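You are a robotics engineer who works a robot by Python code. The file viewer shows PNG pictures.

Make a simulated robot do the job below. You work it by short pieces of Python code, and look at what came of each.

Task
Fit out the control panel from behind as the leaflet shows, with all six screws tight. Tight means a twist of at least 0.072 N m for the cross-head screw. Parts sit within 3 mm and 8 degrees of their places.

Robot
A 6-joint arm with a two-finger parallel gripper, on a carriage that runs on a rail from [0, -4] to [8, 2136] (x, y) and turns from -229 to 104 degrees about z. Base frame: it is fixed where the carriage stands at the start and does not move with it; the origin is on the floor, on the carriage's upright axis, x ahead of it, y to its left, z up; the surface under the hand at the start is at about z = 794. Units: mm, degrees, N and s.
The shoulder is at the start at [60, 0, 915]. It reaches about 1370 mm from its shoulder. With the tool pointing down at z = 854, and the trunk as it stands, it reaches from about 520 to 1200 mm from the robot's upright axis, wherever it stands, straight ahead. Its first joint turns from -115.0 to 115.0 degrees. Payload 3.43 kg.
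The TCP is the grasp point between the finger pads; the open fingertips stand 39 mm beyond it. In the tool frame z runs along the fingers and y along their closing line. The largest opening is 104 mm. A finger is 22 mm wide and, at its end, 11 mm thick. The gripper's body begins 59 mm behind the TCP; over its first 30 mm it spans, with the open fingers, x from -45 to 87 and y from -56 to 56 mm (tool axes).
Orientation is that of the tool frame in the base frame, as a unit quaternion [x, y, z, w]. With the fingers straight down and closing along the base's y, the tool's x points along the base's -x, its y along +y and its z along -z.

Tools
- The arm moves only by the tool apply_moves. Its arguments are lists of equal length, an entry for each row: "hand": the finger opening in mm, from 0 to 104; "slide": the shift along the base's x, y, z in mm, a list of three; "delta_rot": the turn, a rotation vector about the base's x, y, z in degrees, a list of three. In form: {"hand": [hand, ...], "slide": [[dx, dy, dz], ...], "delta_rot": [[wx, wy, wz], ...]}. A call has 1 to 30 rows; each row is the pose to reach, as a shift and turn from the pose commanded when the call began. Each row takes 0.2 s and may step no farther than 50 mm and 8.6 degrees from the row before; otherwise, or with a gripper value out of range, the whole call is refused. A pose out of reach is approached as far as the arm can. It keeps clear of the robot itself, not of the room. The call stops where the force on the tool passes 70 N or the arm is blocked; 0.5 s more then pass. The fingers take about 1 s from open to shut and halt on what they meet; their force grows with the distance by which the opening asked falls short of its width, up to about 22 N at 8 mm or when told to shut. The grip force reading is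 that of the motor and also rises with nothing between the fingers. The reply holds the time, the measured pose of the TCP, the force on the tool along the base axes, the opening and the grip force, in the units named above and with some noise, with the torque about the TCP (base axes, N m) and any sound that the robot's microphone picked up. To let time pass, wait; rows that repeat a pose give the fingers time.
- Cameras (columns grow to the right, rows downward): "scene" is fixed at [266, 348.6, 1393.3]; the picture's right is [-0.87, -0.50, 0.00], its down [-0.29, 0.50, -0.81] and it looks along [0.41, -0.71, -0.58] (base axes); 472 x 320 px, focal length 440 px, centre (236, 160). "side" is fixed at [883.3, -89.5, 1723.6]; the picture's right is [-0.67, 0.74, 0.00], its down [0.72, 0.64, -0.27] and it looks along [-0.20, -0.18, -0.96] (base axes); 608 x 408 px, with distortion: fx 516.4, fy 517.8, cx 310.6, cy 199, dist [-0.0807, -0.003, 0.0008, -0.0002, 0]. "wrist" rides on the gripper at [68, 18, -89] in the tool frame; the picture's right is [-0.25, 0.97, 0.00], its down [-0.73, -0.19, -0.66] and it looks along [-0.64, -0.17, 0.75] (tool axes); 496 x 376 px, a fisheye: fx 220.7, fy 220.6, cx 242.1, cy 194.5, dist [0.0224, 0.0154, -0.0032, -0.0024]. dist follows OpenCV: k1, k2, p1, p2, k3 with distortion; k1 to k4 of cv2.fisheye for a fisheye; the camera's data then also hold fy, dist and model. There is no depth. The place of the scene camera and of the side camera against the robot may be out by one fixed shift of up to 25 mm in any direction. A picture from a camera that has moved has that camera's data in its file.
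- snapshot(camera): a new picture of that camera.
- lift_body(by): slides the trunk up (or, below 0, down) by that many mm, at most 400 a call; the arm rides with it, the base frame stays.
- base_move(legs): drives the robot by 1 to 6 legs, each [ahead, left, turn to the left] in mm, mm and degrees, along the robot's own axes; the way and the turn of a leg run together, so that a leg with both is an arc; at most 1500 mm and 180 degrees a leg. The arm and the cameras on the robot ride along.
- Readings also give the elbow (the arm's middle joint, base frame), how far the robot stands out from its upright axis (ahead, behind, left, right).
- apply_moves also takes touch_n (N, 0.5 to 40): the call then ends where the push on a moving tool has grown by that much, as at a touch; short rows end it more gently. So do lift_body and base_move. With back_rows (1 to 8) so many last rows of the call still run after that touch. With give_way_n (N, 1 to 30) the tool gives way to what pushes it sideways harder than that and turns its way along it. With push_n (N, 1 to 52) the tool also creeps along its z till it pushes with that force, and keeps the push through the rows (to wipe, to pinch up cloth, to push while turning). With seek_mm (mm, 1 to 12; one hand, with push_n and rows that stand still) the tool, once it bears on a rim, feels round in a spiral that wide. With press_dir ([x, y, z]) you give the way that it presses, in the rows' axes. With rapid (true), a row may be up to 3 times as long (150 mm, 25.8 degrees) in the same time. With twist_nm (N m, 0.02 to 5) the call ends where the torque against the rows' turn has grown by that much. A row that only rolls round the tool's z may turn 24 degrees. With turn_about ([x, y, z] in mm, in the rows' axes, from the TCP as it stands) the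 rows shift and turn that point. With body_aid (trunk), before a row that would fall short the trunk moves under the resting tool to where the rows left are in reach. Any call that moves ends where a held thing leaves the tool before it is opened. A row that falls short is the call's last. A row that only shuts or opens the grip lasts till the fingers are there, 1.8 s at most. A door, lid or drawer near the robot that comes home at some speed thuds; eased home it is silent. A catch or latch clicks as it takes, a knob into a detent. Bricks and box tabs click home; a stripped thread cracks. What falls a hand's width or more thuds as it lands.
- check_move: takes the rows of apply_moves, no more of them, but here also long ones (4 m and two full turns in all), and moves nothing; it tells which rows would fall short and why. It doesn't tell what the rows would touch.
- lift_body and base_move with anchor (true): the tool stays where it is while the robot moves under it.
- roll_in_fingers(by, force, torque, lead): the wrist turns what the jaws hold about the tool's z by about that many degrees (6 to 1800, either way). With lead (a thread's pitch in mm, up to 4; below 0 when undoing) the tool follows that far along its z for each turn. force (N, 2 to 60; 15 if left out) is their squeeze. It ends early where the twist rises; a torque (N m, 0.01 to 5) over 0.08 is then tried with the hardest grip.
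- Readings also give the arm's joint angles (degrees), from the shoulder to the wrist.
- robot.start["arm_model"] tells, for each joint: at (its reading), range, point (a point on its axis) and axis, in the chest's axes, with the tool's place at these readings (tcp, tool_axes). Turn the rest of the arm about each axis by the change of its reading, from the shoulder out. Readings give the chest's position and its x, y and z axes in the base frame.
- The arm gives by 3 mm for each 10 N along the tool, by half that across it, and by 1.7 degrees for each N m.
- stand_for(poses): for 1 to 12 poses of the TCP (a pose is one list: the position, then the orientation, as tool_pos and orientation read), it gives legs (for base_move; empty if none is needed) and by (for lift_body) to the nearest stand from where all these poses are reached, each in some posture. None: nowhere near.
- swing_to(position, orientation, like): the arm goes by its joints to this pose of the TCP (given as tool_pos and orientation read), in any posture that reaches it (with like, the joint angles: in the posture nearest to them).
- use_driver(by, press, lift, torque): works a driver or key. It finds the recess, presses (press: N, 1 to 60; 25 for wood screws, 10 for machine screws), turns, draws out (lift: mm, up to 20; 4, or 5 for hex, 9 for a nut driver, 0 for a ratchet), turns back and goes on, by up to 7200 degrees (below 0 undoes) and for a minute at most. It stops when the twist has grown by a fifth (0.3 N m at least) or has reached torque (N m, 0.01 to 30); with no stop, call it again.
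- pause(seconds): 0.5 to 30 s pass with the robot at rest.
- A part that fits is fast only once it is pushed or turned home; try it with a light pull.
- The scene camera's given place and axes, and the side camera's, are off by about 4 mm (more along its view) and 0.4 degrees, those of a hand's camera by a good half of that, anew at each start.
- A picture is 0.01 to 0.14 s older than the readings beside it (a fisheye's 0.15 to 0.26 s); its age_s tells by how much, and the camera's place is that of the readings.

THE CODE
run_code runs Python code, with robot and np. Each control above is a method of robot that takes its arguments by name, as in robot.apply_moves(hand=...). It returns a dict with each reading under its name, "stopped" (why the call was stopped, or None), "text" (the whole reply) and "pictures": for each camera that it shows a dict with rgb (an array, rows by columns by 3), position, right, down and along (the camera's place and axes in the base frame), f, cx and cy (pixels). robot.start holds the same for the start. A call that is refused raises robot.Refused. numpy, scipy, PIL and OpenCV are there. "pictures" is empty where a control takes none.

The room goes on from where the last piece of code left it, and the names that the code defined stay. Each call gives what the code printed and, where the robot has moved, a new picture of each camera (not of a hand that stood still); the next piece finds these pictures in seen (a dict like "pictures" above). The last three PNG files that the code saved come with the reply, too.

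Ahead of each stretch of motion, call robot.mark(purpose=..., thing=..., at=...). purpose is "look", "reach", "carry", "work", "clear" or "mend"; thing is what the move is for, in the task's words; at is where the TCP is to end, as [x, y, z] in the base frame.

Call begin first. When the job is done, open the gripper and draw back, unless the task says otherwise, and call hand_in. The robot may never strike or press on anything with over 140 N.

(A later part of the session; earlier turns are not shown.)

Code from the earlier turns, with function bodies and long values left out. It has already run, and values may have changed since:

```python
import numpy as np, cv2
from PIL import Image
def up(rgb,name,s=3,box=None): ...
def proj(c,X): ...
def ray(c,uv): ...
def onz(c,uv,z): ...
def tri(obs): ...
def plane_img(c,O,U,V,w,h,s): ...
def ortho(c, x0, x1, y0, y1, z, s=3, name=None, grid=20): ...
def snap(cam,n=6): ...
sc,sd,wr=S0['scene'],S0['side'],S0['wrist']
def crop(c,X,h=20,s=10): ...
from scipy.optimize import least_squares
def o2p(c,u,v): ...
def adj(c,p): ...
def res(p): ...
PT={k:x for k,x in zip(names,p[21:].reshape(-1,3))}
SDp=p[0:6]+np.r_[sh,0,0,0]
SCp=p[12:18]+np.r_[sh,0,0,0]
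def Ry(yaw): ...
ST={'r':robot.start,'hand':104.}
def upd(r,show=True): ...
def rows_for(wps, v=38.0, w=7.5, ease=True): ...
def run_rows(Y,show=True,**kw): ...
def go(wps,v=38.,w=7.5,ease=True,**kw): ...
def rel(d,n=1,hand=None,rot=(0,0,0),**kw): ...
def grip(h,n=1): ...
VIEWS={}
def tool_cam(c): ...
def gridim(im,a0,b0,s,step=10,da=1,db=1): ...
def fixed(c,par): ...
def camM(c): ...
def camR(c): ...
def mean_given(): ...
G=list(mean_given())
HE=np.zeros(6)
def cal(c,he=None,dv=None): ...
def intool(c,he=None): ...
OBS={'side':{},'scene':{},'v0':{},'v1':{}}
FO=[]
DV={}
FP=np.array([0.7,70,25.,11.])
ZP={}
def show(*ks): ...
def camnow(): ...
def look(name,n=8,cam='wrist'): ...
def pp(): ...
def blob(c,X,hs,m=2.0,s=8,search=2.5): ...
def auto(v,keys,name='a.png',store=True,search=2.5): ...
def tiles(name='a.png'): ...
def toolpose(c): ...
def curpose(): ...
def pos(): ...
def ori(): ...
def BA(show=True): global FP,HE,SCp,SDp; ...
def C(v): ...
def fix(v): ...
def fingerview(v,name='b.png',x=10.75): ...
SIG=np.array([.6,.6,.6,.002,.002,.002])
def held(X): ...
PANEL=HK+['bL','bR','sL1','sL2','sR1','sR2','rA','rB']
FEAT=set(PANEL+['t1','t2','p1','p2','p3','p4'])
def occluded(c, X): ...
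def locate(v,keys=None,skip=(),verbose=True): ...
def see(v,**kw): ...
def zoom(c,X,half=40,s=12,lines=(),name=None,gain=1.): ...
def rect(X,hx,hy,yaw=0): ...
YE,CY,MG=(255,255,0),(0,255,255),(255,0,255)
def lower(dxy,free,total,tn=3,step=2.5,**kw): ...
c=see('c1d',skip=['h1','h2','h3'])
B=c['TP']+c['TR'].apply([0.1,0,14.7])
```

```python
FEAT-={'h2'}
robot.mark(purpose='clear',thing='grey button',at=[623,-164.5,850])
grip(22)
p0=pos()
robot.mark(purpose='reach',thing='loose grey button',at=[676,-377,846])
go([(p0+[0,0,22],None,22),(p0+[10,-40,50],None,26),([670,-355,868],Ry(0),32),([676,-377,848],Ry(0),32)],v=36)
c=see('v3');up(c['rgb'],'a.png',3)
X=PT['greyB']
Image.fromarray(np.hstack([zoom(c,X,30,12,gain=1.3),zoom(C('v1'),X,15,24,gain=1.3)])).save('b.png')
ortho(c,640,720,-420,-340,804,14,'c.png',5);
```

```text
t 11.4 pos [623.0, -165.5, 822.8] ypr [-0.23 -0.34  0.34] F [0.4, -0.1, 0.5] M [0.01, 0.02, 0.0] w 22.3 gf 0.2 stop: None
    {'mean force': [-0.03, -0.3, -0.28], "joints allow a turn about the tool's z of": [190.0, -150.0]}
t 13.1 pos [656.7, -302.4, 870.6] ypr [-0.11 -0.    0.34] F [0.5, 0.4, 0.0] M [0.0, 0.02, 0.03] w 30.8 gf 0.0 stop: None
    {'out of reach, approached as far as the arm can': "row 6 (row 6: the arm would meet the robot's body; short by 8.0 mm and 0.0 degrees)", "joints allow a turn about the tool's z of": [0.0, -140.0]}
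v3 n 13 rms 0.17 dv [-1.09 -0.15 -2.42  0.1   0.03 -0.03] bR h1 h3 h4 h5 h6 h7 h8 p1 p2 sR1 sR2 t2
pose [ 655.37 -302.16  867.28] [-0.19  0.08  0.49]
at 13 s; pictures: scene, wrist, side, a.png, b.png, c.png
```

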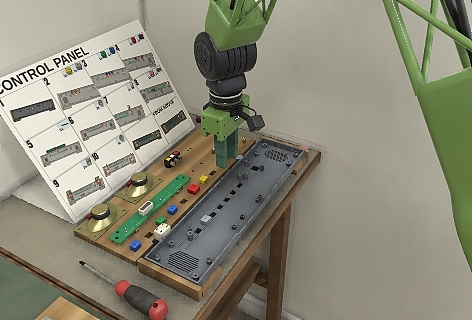

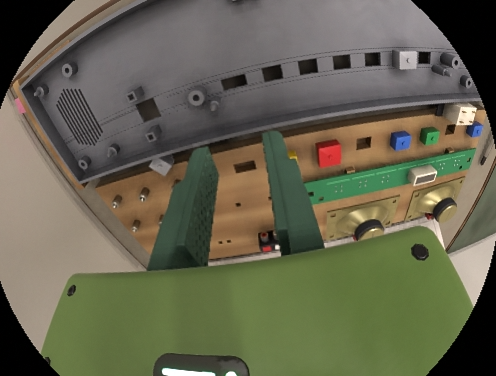

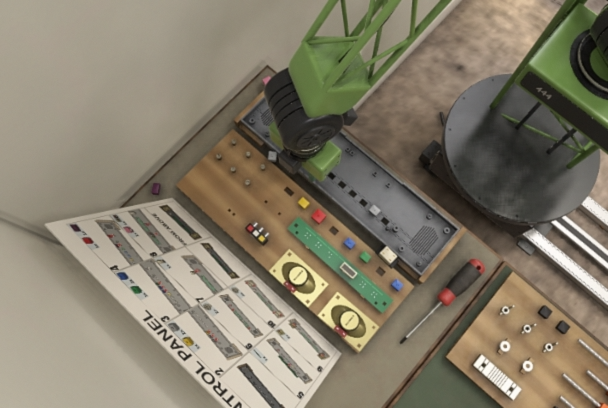

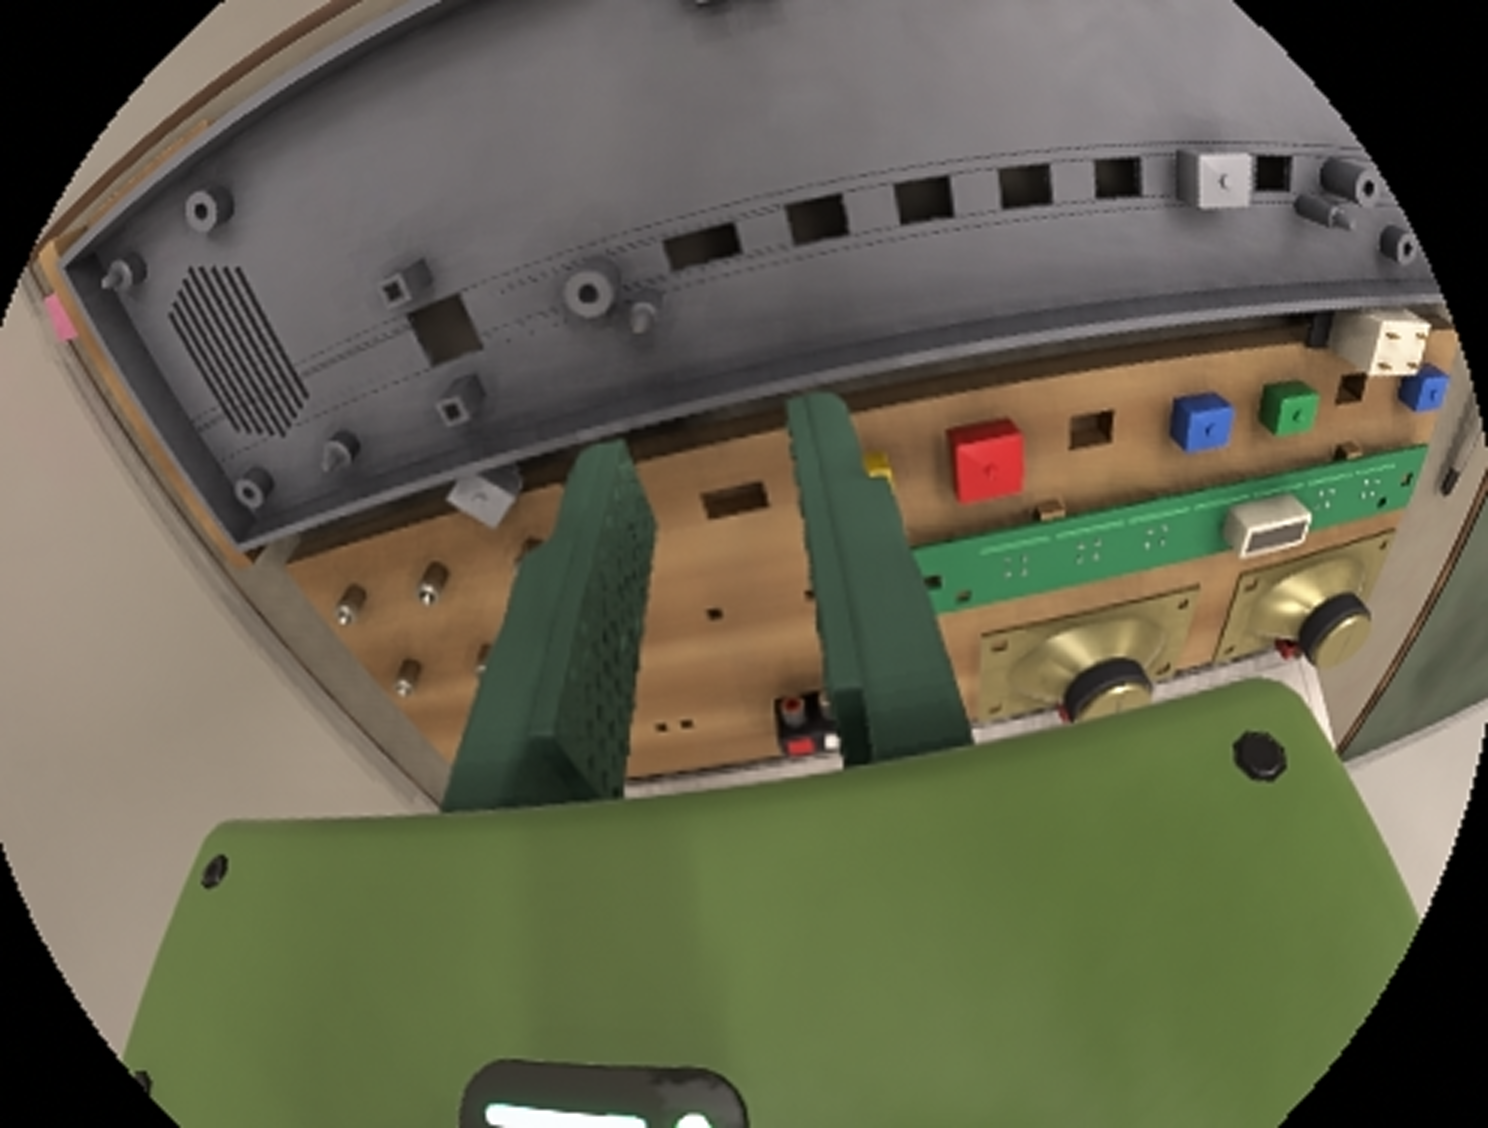

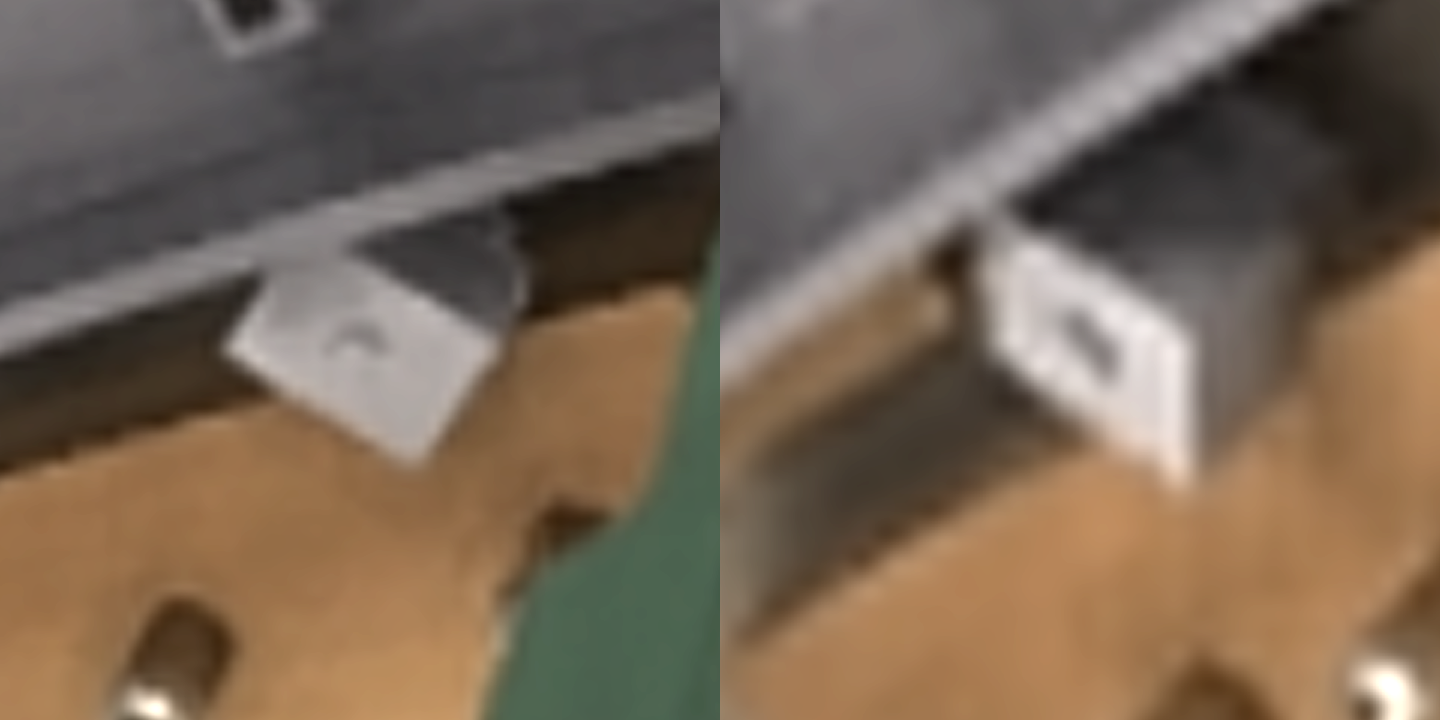

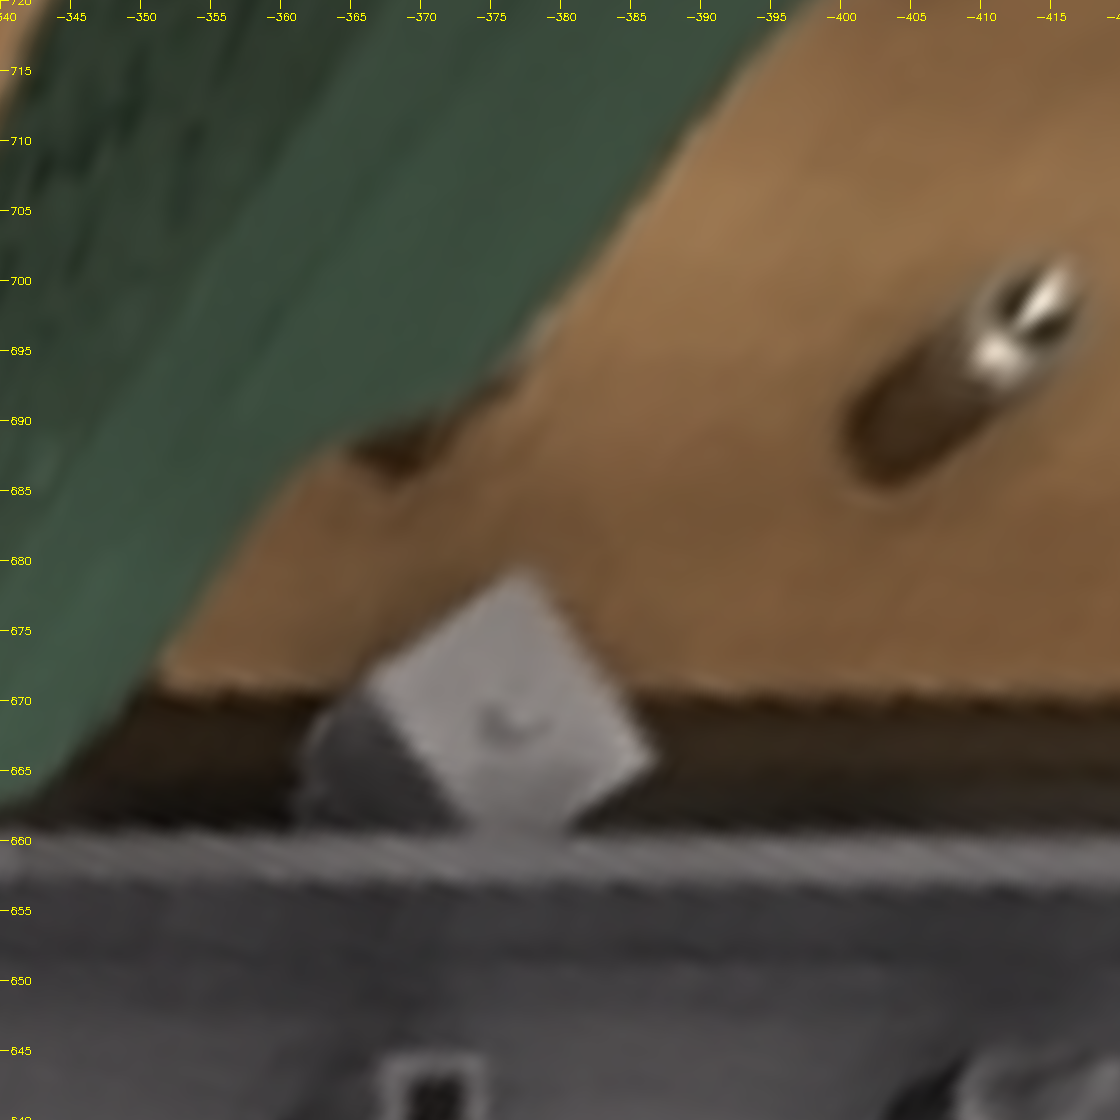

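```python
print(ST['r']['text'])
def chk(wps,v=38.,w=7.5):
    Y=rows_for(wps,v,w)
    if len(Y)>30: Y=Y[np.unique(np.linspace(0,len(Y)-1,30).round().astype(int))]
    r=robot.check_move(hand=np.clip(Y[:,6],0,104).tolist(),slide=Y[:,:3].tolist(),delta_rot=Y[:,3:6].tolist());print(r['text'].replace('\n',' | '));return r
for tgt,yaw in (([676,-377,848],0),([676,-377,822],-20),([676,-377,822],-45),([676,-377,822],-90),([676,-377,822],20),([622,-367,822],-90),([560,-414,830],-90),([557,-494,815],-90),([845,-490,815],-90)):
    print(tgt,yaw,end=': ');chk([(tgt,Ry(yaw),None)])
```

```text
t: 13.1
tool_pos: [656.7, -302.4, 870.6]
orientation: [0.001, 1.0, 0.003, 0.0]
wrist_force: [0.5, 0.4, 0.0]
moment: [0.0, 0.02, 0.03]
grip_width: 30.8
gripper_force: 0.0
joint angles: [27.0, 32.8, 0.0, 119.4, 0.7, 28.0, -27.5]
elbow: [426.7, -185.0, 1470.0]
out of reach, approached as far as the arm can: row 6 (row 6: the arm would meet the robot's body; short by 8.0 mm and 0.0 degrees)
joints allow a turn about the tool's z of: [0.0, -140.0]
trunk travel left (down, up): [-530.0, 460.0]
robot x, y, heading: [-1.3, 1.7, -0.0]
stands out: [729.0, 293.0, 2367.0, 371.0]
chest position: [-0.7, -0.3, 913.5]
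chest axes: [[1.0, 0.0002, -0.0001], [-0.0002, 1.0, -0.0001], [0.0001, 0.0001, 1.0]]
[676, -377, 848] 0: would fall short: row 1, 2, 3 (row 1: the arm would meet the robot's body; short by 25.0 mm and 0.0 degrees; no clear posture reaches the last pose from here; it does with the tool turned by [-30.0, 0.0, 0.0] degrees about the base axes; with body_aid the robot looks for a place from which the rows are in reach)
[676, -377, 822] -20: would fall short: row 1, 2, 3, 4 (row 1: the arm would meet the robot's body; short by 19.0 mm and 4.0 degrees; no clear posture reaches the last pose from here; it does with the tool turned by [-28.0, 10.0, 0.0] degrees about the base axes; with body_aid the robot looks for a place from which the rows are in reach)
[676, -377, 822] -45: would fall short: row 1, 2, 3, 4, 5, 6, 7 (row 1: the arm would meet the robot's body; short by 10.0 mm and 5.0 degrees; no clear posture reaches the last pose from here; it does with the tool turned by [-21.0, 21.0, 0.0] degrees about the base axes; with body_aid the robot looks for a place from which the rows are in reach)
[676, -377, 822] -90: would fall short: row 1, 2, 3, 4, 5, 6, 7, 8, 9, 10, 11, 12, 13, 14 (row 1: the arm would meet the robot's body; short by 5.0 mm and 5.0 degrees; no clear posture reaches the last pose from here; it does with the tool turned by [-30.0, 0.0, 0.0] degrees about the base axes; with body_aid the robot looks for a place from which the rows are in reach)
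[676, -377, 822] 20: would fall short: row 1, 2, 3, 4 (row 1: the arm would meet the robot's body; short by 19.0 mm and 4.0 degrees; no clear posture reaches the last pose from here; it does with the tool turned by [-28.0, -10.0, 0.0] degrees about the base axes; with body_aid the robot looks for a place from which the rows are in reach)
[622, -367, 822] -90: would fall short: row 1, 2, 3, 4, 5, 6, 7, 8, 9, 10, 11, 12, 13, 14 (row 1: the arm would meet the robot's body; short by 4.0 mm and 5.0 degrees; no clear posture reaches the last pose from here; it does with the tool turned by [-30.0, 0.0, 0.0] degrees about the base axes; with body_aid the robot looks for a place from which the rows are in reach)
[560, -414, 830] -90: would fall short: row 1, 2, 3, 4, 5, 6, 7, 8, 9, 10, 11, 12, 13, 14 (row 1: the arm would meet the robot's body; short by 8.0 mm and 5.0 degrees; no clear posture reaches the last pose from here; with body_aid the robot looks for a place from which the rows are in reach)
[557, -494, 815] -90: would fall short: row 1, 2, 3, 4, 5, 6, 7, 8, 9, 10, 11, 12, 13, 14 (row 1: the arm would meet the robot's body; short by 11.0 mm and 5.0 degrees; no clear posture reaches the last pose from here; with body_aid the robot looks for a place from which the rows are in reach)
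[845, -490, 815] -90: would fall short: row 1, 2, 3, 4, 5, 6, 7, 8, 9, 10, 11, 12, 13, 14 (row 1: the arm would meet the robot's body; short by 14.0 mm and 5.0 degrees; no clear posture reaches the last pose from here; it does with the tool turned by [-30.0, 0.0, 0.0] degrees about the base axes; with body_aid the robot looks for a place from which the rows are in reach)
at 13 s; pictures: scene, wrist, side
```

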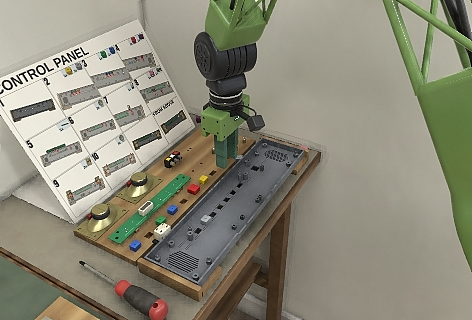

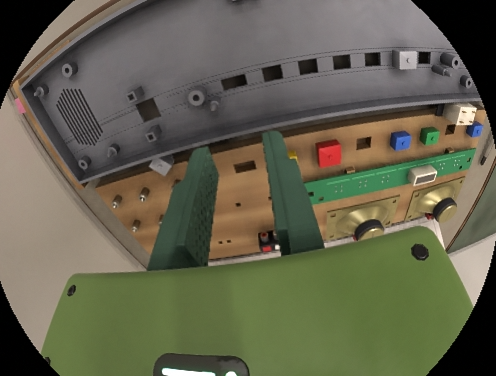

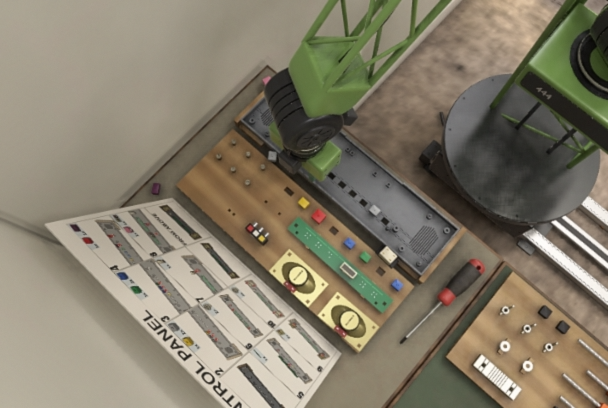

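```python
def pose(p,R): return [*map(float,p),*map(float,R.as_quat())]
L=[pose([557,-494,815],Ry(-90)),pose([845,-490,815],Ry(-90)),pose([641,-455,1000],Ry(-45)),pose([563,-42,1000],Ry(-45)),pose([805,-70,830],Ry(0)),pose([622,-138,820],Ry(-90)),pose([620,25,815],Ry(0))]
for LL in (L,L[:2],L[:6]):
    r=robot.stand_for(poses=LL);print(r['text'])
```

```text
legs: [[0.6, 146.2, 0.0], [0.0, 0.0, -30.0]]
by: 0.0
legs: [[0.0, 0.0, -30.0]]
by: 0.0
legs: [[0.3, 71.2, 0.0], [0.0, 0.0, -30.0]]
by: 0.0
at 13 s; pictures: scene, wrist, side
```

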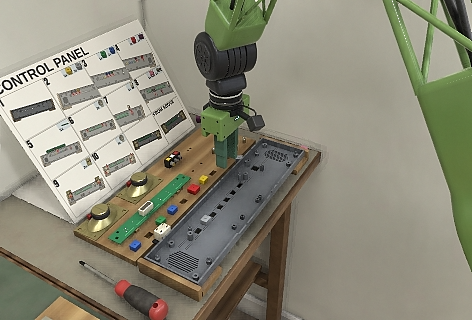

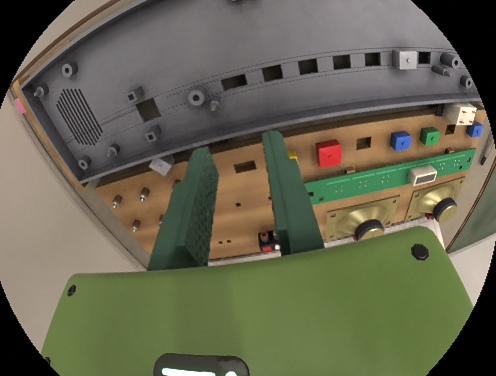

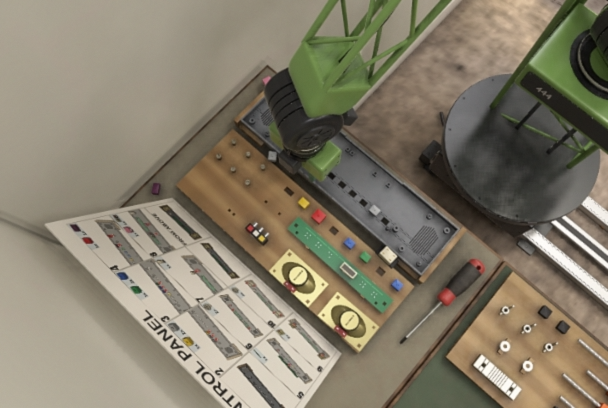

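```python
for az,r_,z in ((-26,560,815),(-25,560,1000),(-25,920,815),(-26,700,815),(24,560,815),(26,560,815),(28,560,815),(32,560,815),(26,560,1000),(28,560,1000)):
    tgt=[59+r_*np.cos(np.radians(az)),r_*np.sin(np.radians(az)),z]
    r=robot.check_move(hand=[30,30],slide=[(np.array([680,-100,900])-pos()).tolist(),(tgt-pos()).tolist()],delta_rot=[[0,0,0]]*2);print(az,r_,z,r['text'][:150])
```

```text
-26 560 815 every row is in reach
-25 560 1000 every row is in reach
-25 920 815 every row is in reach
-26 700 815 every row is in reach
24 560 815 every row is in reach
26 560 815 every row is in reach
28 560 815 would fall short: row 2 (row 2: the arm would meet the robot's body; short by 11.0 mm and 0.0 degrees; no clear posture reaches the last pose from her
32 560 815 would fall short: row 2 (row 2: the arm would meet the robot's body; short by 50.0 mm and 0.0 degrees; no clear posture reaches the last pose from her
26 560 1000 every row is in reach
28 560 1000 would fall short: row 2 (row 2: the arm would meet the robot's body; short by 11.0 mm and 0.0 degrees; no clear posture reaches the last pose from her
at 13 s; pictures: scene, wrist, side
```

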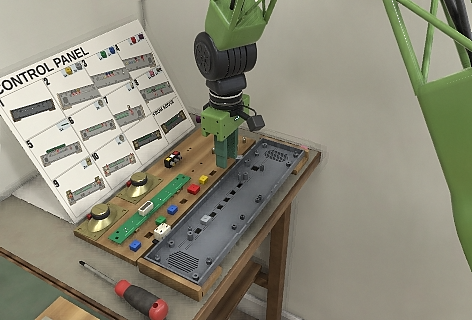

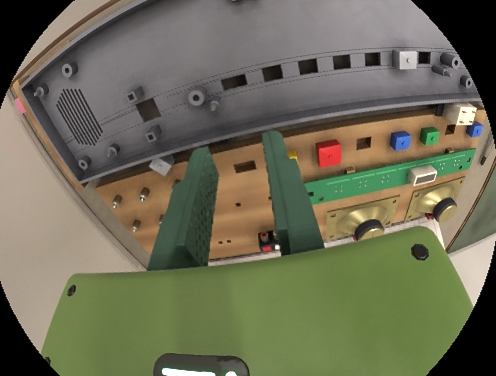

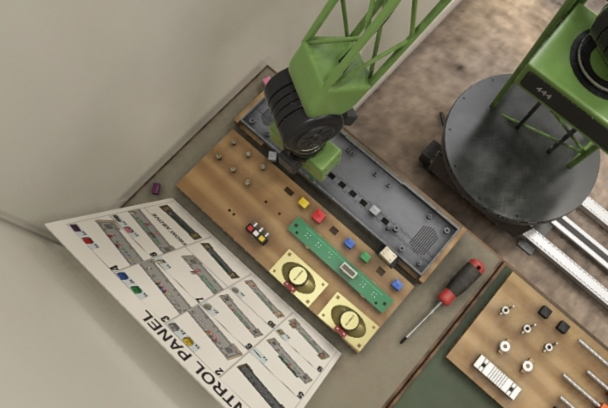

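```python
robot.mark(purpose='reach',thing='loose grey button',at=[676,-377,848])
r=upd(robot.base_move(legs=[[0,0,-19.5]],anchor=True));print(r['text'])
c=see('v4')
```

```text
t 16.4 pos [656.2, -303.8, 868.8] ypr [-0.34  0.23  0.  ] F [0.6, 0.4, 0.0] M [-0.01, -0.02, 0.0] w 30.8 gf 0.0 stop: None
t: 16.4
tool_pos: [656.2, -303.8, 868.8]
orientation: [0.003, 1.0, 0.0, -0.002]
wrist_force: [0.6, 0.4, 0.0]
moment: [-0.01, -0.02, 0.0]
grip_width: 30.8
gripper_force: 0.0
joint angles: [5.7, 32.6, 0.0, 120.1, -0.2, 27.5, -24.9]
elbow: [429.1, -197.2, 1471.7]
trunk travel left (down, up): [-530.0, 460.0]
robot x, y, heading: [1.0, -0.7, -19.5]
stands out: [782.0, 913.0, 2277.0, 265.0]
chest position: [-0.7, -0.4, 913.5]
chest axes: [[0.942, -0.3356, -0.0001], [0.3356, 0.942, -0.0001], [0.0001, 0.0, 1.0]]
v4 n 14 rms 0.20 dv [-0.11 -0.75 -1.91 -0.08  0.07 -0.05] bR h1 h3 h4 h5 h6 h7 h8 p1 p2 p3 sR1 sR2 t2
pose [ 655.16 -304.67  867.2 ] [-0.36  0.32 -0.01]
at 16 s; pictures: scene, wrist, side
```

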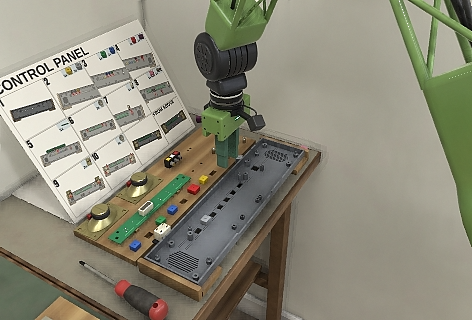

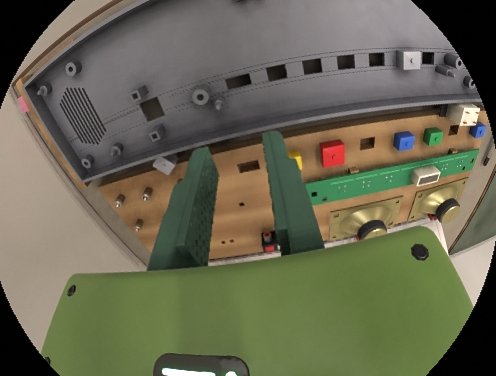

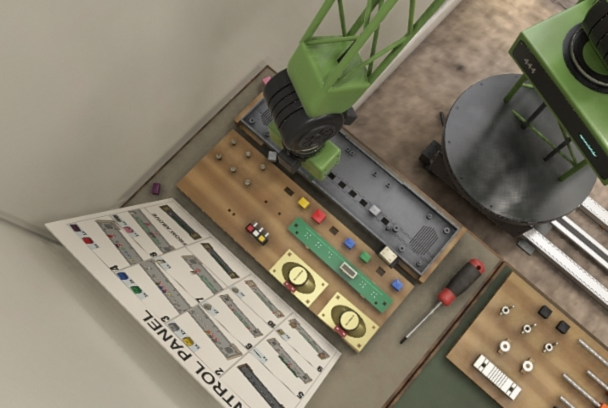

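```python
c3,c1_=C('v3'),C('v1');u1=proj(c1_,PT['greyB'])
for n,(a,b) in {'A':((527,568),(470,490)),'B':((367,690),(475,330)),'D':((660,758),(265,350))}.items():
    X,e=tri([(c3,proj(c3,[720-a[1]/14,-340-a[0]/14,804])),(c1_,u1-15+np.array(b)/24)]);print(n,np.round(X,1),e)
X=[668.5,-376.5,804]
Image.fromarray(np.hstack([ortho(C(v),650,700,-405,-350,804,9,None,5) for v in('v4','c1','v0')])).save('a.png')
Image.fromarray(np.hstack([ortho(C(v),650,700,-405,-350,810,9,None,5) for v in('v4','v1','v0')])).save('b.png')
Image.fromarray(np.hstack([ortho(C(v),650,700,-405,-350,792,9,None,5) for v in('v4','v1','v0')])).save('c.png')
```

```text
A [ 679.7 -377.9  803.5] [array([-0. , -0.1]), array([0., 0.])]
B [ 671.6 -367.1  802.5] [array([0. , 0.1]), array([-0. , -0.1])]
D [ 666.1 -387.5  803.4] [array([-0., -0.]), array([0., 0.])]
at 16 s; pictures: a.png, b.png, c.png
```

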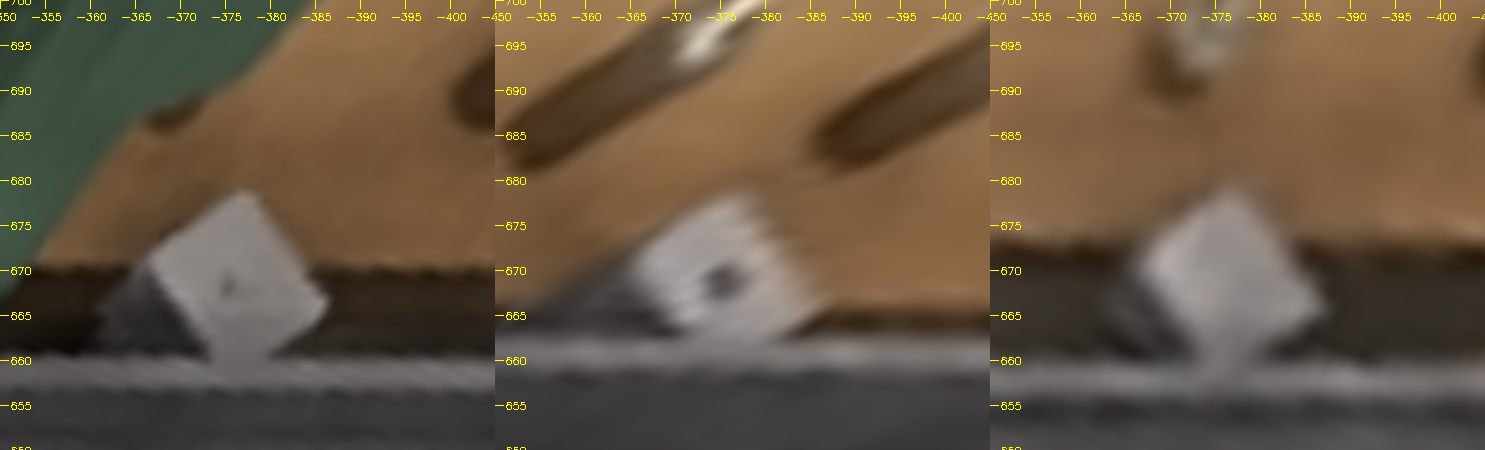

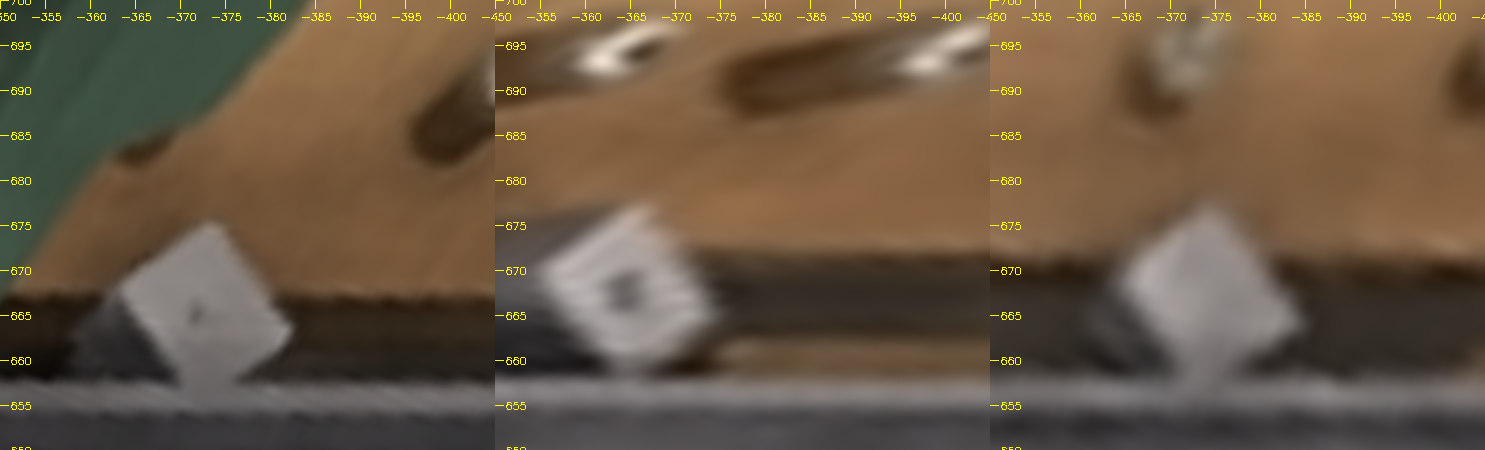

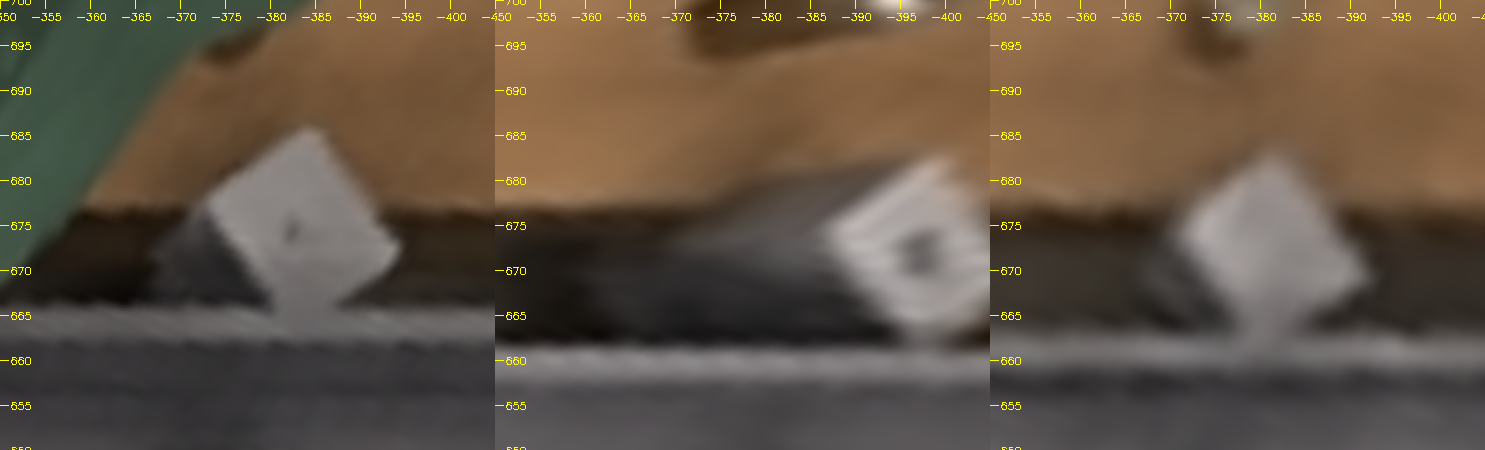

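```python
go([([668,-360,860],Ry(0),29),([671.5,-377,848],None,28),([671.5,-377,838],None,28)],v=25)
c=see('v5');BA();fix('v5');c=C('v5')
ortho(c,640,720,-420,-340,803,14,'a.png',5);up(c['rgb'],'b.png',3)
```

```text
t 17.8 pos [670.6, -378.2, 840.9] ypr [0.34 0.23 0.11] F [0.6, -0.2, -0.6] M [-0.03, -0.01, -0.04] w 27.7 gf 0.0 stop: None
    {"joints allow a turn about the tool's z of": [200.0, -140.0]}
v5 n 10 rms 0.19 dv [-0.26  1.05  5.63  0.11  0.01 -0.09] bR h5 h6 h7 h8 p3 p4 sR1 t1 t2
pose [ 670.53 -377.27  846.17] [0.21 0.33 0.33]
cam in tool [ 65.58  19.06 -88.82] rot [ 0.   -0.23  0.06] FP [ 0.82 70.15 24.96 10.74]
side 48 rms 0.16 max 0.71 
scene 47 rms 0.27 max 2.01 
v0 46 rms 0.07 max 0.27 [ 0.97 -0.21  0.98 -0.02 -0.07 -0.03]
v1 21 rms 0.11 max 0.36 [-0.17 -0.98  2.13 -0.03  0.06  0.04]
v2 10 rms 0.10 max 0.24 [-0.01 -0.12  0.73 -0.04 -0.05 -0.05]
g1 8 rms 0.07 max 0.16 [-0.1   0.08 -0.56  0.01  0.04  0.09]
c1 11 rms 0.05 max 0.11 [ 0.03  0.51  2.23  0.   -0.02  0.01]
c1b 10 rms 0.04 max 0.11 [-0.33  0.27 -0.81 -0.05 -0.03  0.02]
c1c 10 rms 0.06 max 0.14 [-0.   -0.22 -0.55  0.03 -0.01  0.03]
c1d 9 rms 0.04 max 0.08 [ 0.55  0.2  -1.07 -0.02 -0.    0.04]
v3 13 rms 0.06 max 0.19 [-0.83 -0.   -1.04  0.08  0.02 -0.02]
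v4 14 rms 0.07 max 0.20 [ 0.11 -0.56 -0.5  -0.12  0.04 -0.04]
v5 10 rms 0.08 max 0.21 [ 0.    1.35  7.1   0.08 -0.01 -0.07]
pose [ 670.91 -377.02  847.76] [0.23 0.28 0.28]
at 18 s; pictures: scene, wrist, side, a.png, b.png
```

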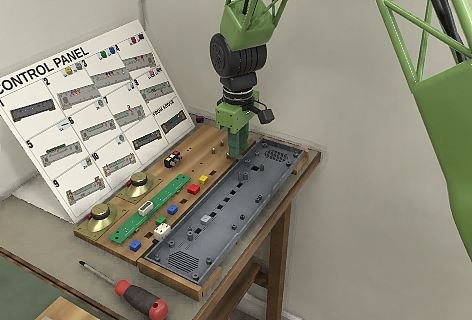

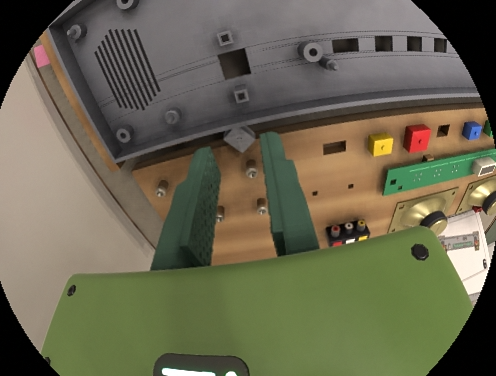

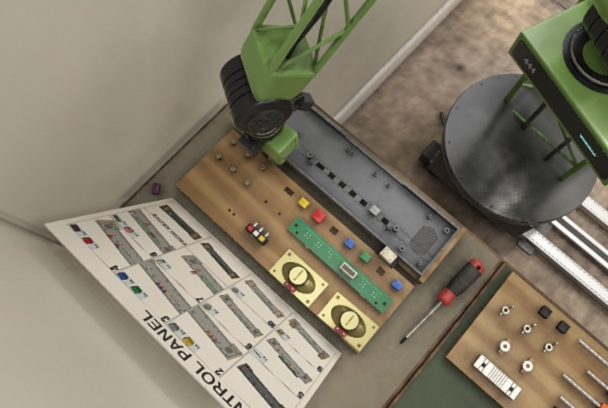

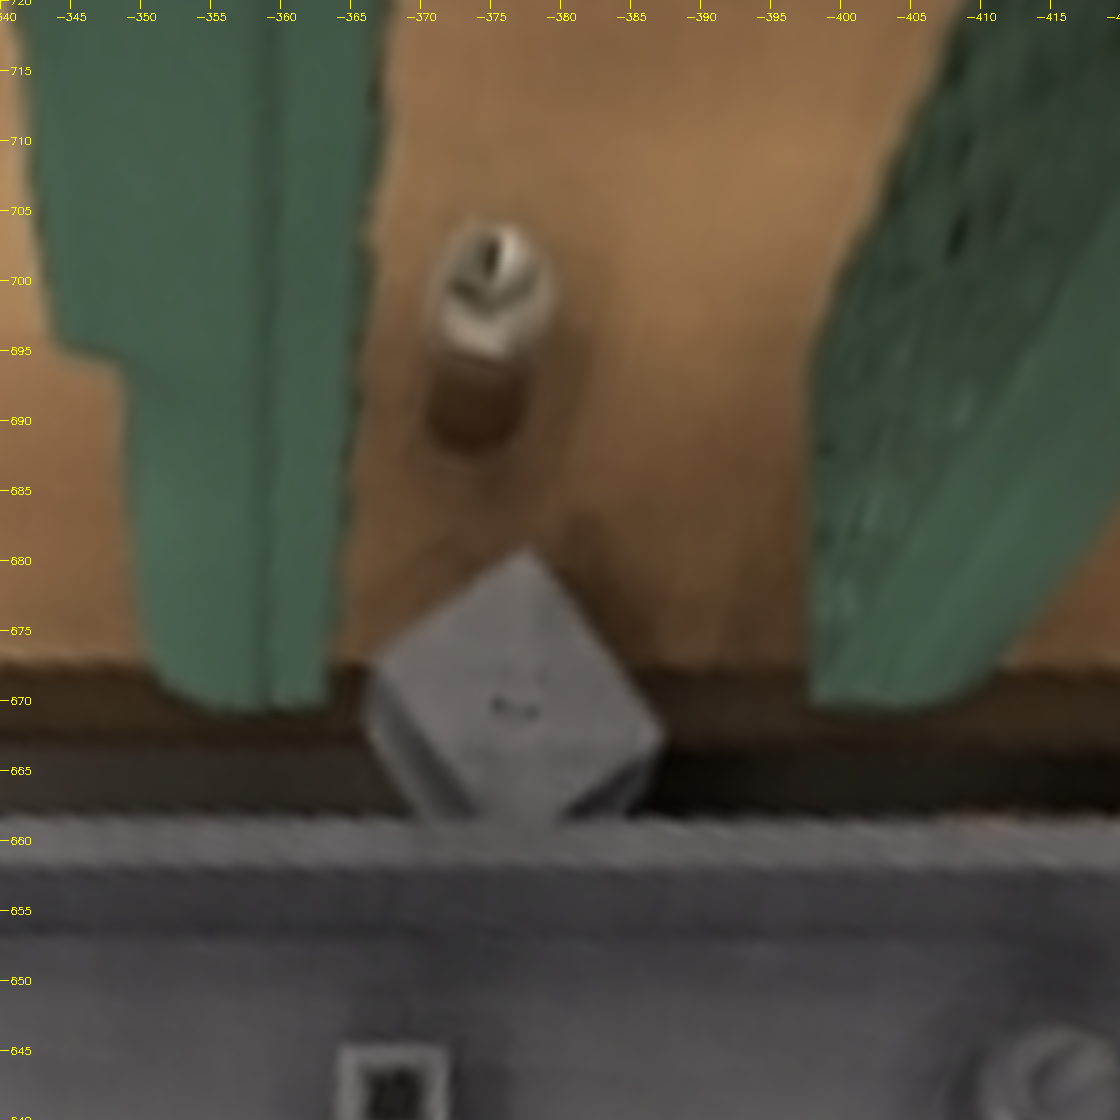

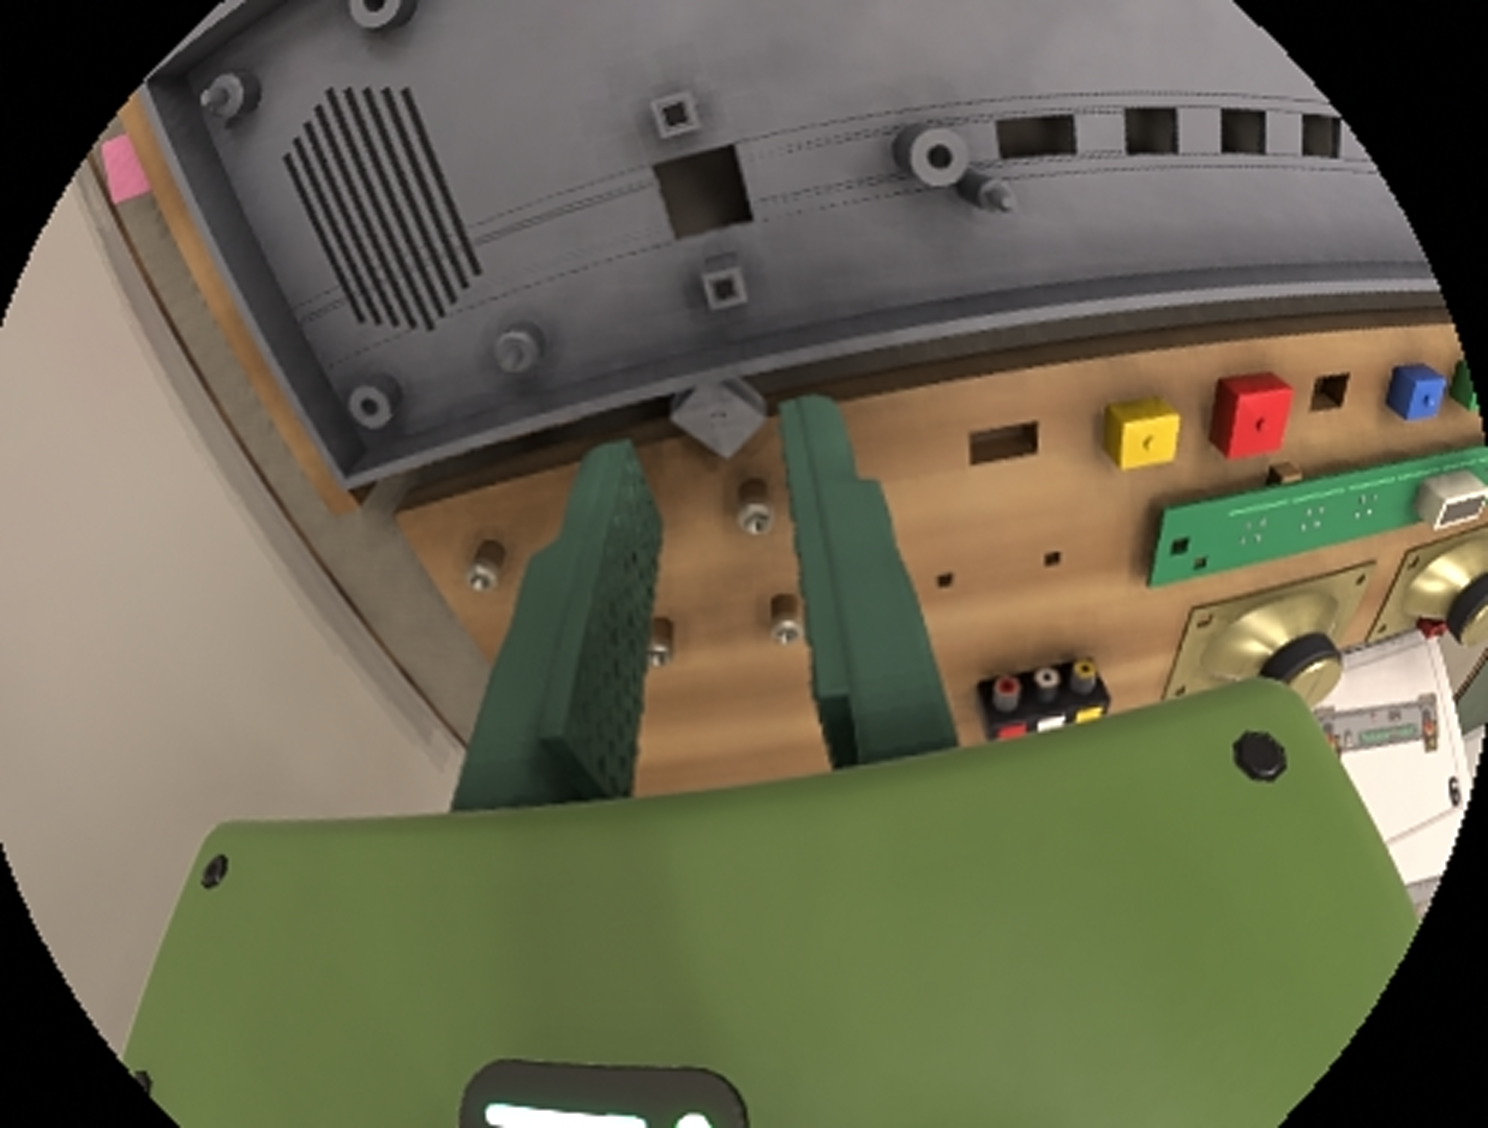

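```python
SIGV={v:np.array([1.,1.,6.,.003,.003,.003]) for v in('v1','v2','c1','v3','v5','c1b','c1d')}
import inspect
def BA(show=True,views=None):
    global HE,SDp,SCp,FP
    G[:]=mean_given()
    use=[v for v in OBS if len(OBS[v]) and (views is None or v in views or v in('side','scene'))]
    vs=[v for v in use if v not in('side','scene')]
    cnt={}
    for v in use:
        for k in OBS[v]:cnt[k]=cnt.get(k,0)+1
    nm=[k for k in cnt if cnt[k]>=2 or k in ZP];ix={k:i for i,k in enumerate(nm)}
    o=22+6*len(vs)
    x0=np.r_[HE,SDp,SCp,FP,np.concatenate([DV.get(v,np.zeros(6)) for v in vs]),np.concatenate([PT[k] for k in nm])]
    OB={v:(np.array([ix[k] for k in OBS[v] if k in ix],int),np.array([OBS[v][k] for k in OBS[v] if k in ix])) for v in use}
    OB={v:a for v,a in OB.items() if len(a[0])}
    TPs={v:toolpose(VIEWS[v]) for v in vs};TPs={v:(a,b.as_matrix()) for v,(a,b) in TPs.items()};G1=G[1].as_matrix()
    zk=[k for k in ZP if k in ix];SG=np.array([SIGV.get(v,SIG) for v in vs]);vi={v:22+6*i for i,v in enumerate(vs)}
    def f(x,det=False):
        X=x[o:].reshape(-1,3);r=[];D={};Mh=cv2.Rodrigues(x[3:6])[0]@G1;ph=G[0]+x[:3]
        for v in OB:
            if v=='side':c=adj(sd,x[6:12])
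            elif v=='scene':c=adj(sc,x[12:18])
            else:
                j=vi[v];Rt=cv2.Rodrigues(x[j+3:j+6])[0]@TPs[v][1];c=dict(VIEWS[v]);c['position']=TPs[v][0]+x[j:j+3]+Rt@ph;c['right'],c['down'],c['along']=(Rt@Mh).T
            e=proj(c,X[OB[v][0]])-OB[v][1];D[v]=e;r.append(e.ravel()/(0.4 if v in('side','scene') else 0.15))
        if det:return D
        ct=intool(wr,x[:6]);e,Lp,z1,hw=x[18:22]
        for n,uv,sg,top in FO:
            r.append((proj(ct,[hw,sg*(VIEWS[n]['w']/2+e),(39 if n=='v0' else z1)-top*Lp])-uv)/0.6)
        r+=[x[:3]/2.5,x[3:6]/0.004,x[6:9]/15,(x[6:9]-x[12:15])/6,x[9:12]/0.007,x[15:18]/0.007,[(hw-10.7)/0.4]]
        r.append((x[22:o].reshape(-1,6)/SG).ravel())
        r.append(np.array([(X[ix[k],2]-ZP[k][0])/ZP[k][1] for k in zk]))
        return np.concatenate(r)
    # sparsity by groups
    m=len(f(x0));S=np.zeros((m,len(x0)),bool);a=0
    for v in OB:
        for i in OB[v][0]:
            S[a:a+2,o+3*i:o+3*i+3]=1
            if v=='side':S[a:a+2,6:12]=1
            elif v=='scene':S[a:a+2,12:18]=1
            else:S[a:a+2,:6]=1;S[a:a+2,vi[v]:vi[v]+6]=1
            a+=2
    n1=2*len(FO)+19;S[a:a+n1,:22]=1;a+=n1
    for j in range(22,o):S[a,j]=1;a+=1
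    for k in zk:S[a,o+3*ix[k]+2]=1;a+=1
    from scipy.optimize._numdiff import approx_derivative,group_columns
    from scipy.sparse import csc_matrix
    Ss=csc_matrix(S);gr=group_columns(Ss)
    J=lambda x:approx_derivative(f,x,method='2-point',abs_step=1e-6,sparsity=(Ss,gr)).toarray()
    s=least_squares(f,x0,jac=J,loss='soft_l1',f_scale=1.5,x_scale='jac',max_nfev=20);x=s.x
    HE,SDp,SCp,FP=x[:6],x[6:12],x[12:18],x[18:22]
    for j,v in enumerate(vs):DV[v]=x[22+6*j:28+6*j]
    for k in nm:PT[k]=x[o:].reshape(-1,3)[ix[k]]
    print('cam in tool',np.round(G[0]+HE[:3],2),'rot',np.round(np.degrees(HE[3:]),2),'FP',np.round(FP,2))
    if show:
        for v,e in f(x,True).items():print(v,len(e),'rms %.2f max %.2f'%(np.sqrt((e**2).mean()),abs(e).max()),np.round(np.r_[DV[v][:3],np.degrees(DV[v][3:])],2) if v in DV else '')
BA();show(*PANEL,'t1','t2','p1','p4','yellow','red','blueA');print(C('v5')['TP'],ST['r']['tool_pos'])
c=C('v5')
ortho(c,640,720,-420,-340,805,14,'a.png',5);
```

```text
cam in tool [ 65.72  19.04 -88.67] rot [-0.02 -0.32  0.07] FP [ 0.83 70.05 24.97 10.75]
side 48 rms 0.17 max 0.67 
scene 47 rms 0.27 max 1.94 
v0 46 rms 0.06 max 0.26 [ 0.58 -0.13  0.84 -0.01 -0.07 -0.04]
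v1 21 rms 0.10 max 0.32 [-0.28 -1.08  2.61  0.01  0.1   0.04]
v2 10 rms 0.10 max 0.25 [-0.12 -0.16  1.33 -0.06 -0.18 -0.06]
g1 8 rms 0.06 max 0.16 [-0.15  0.04 -0.09  0.01  0.05  0.09]
c1 11 rms 0.05 max 0.11 [ 0.03  0.59  2.52 -0.   -0.04  0.01]
c1b 10 rms 0.03 max 0.08 [-0.32  0.34 -0.55 -0.07 -0.07  0.02]
c1c 10 rms 0.06 max 0.13 [ 0.02 -0.15 -0.27  0.02 -0.03  0.03]
c1d 9 rms 0.04 max 0.09 [ 0.59  0.28 -0.8  -0.04 -0.    0.04]
v3 13 rms 0.05 max 0.18 [-0.91  0.22 -0.93  0.12  0.04 -0.03]
v4 14 rms 0.07 max 0.20 [ 0.03 -0.31 -0.37 -0.1   0.05 -0.04]
v5 10 rms 0.07 max 0.18 [-0.14  1.78  7.28  0.08 -0.01 -0.09]
h1 [ 622.9 -138.4  797.1]; h2 [ 622.7 -164.5  797.2]; h3 [ 622.7 -190.5  797.1]; h4 [ 622.6 -216.5  797.1]; h5 [ 622.5 -242.5  797. ]; h6 [ 622.4 -268.6  797. ]; h7 [ 622.2 -296.7  796.9]; h8 [ 621.7 -366.8  796.7]; bL [ 622.9 -114.3  812.6]; bR [ 622.3 -322.8  811.9]; sL1 [643.  -83.3 805.8]; sL2 [563.2 -42.7 805.1]; sR1 [ 641.7 -454.1  805. ]; sR2 [ 561.9 -413.3  805. ]; rA [ 566.9 -177.2  805.5]; rB [ 566.7 -209.2  805.4]; t1 [ 740.5 -292.3  794.4]; t2 [ 740.5 -326.3  794.2]; p1 [738.  -44.7 804.1]; p4 [ 737.4 -253.1  803.6]; yellow [ 697.6 -271.4  805. ]; red [ 697.9 -234.3  804.5]; blueA [698.4 -48.4 804.5]; 
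[ 670.77117621 -376.59224838  847.94231062] [670.6, -378.2, 840.9]
at 18 s; pictures: a.png
```

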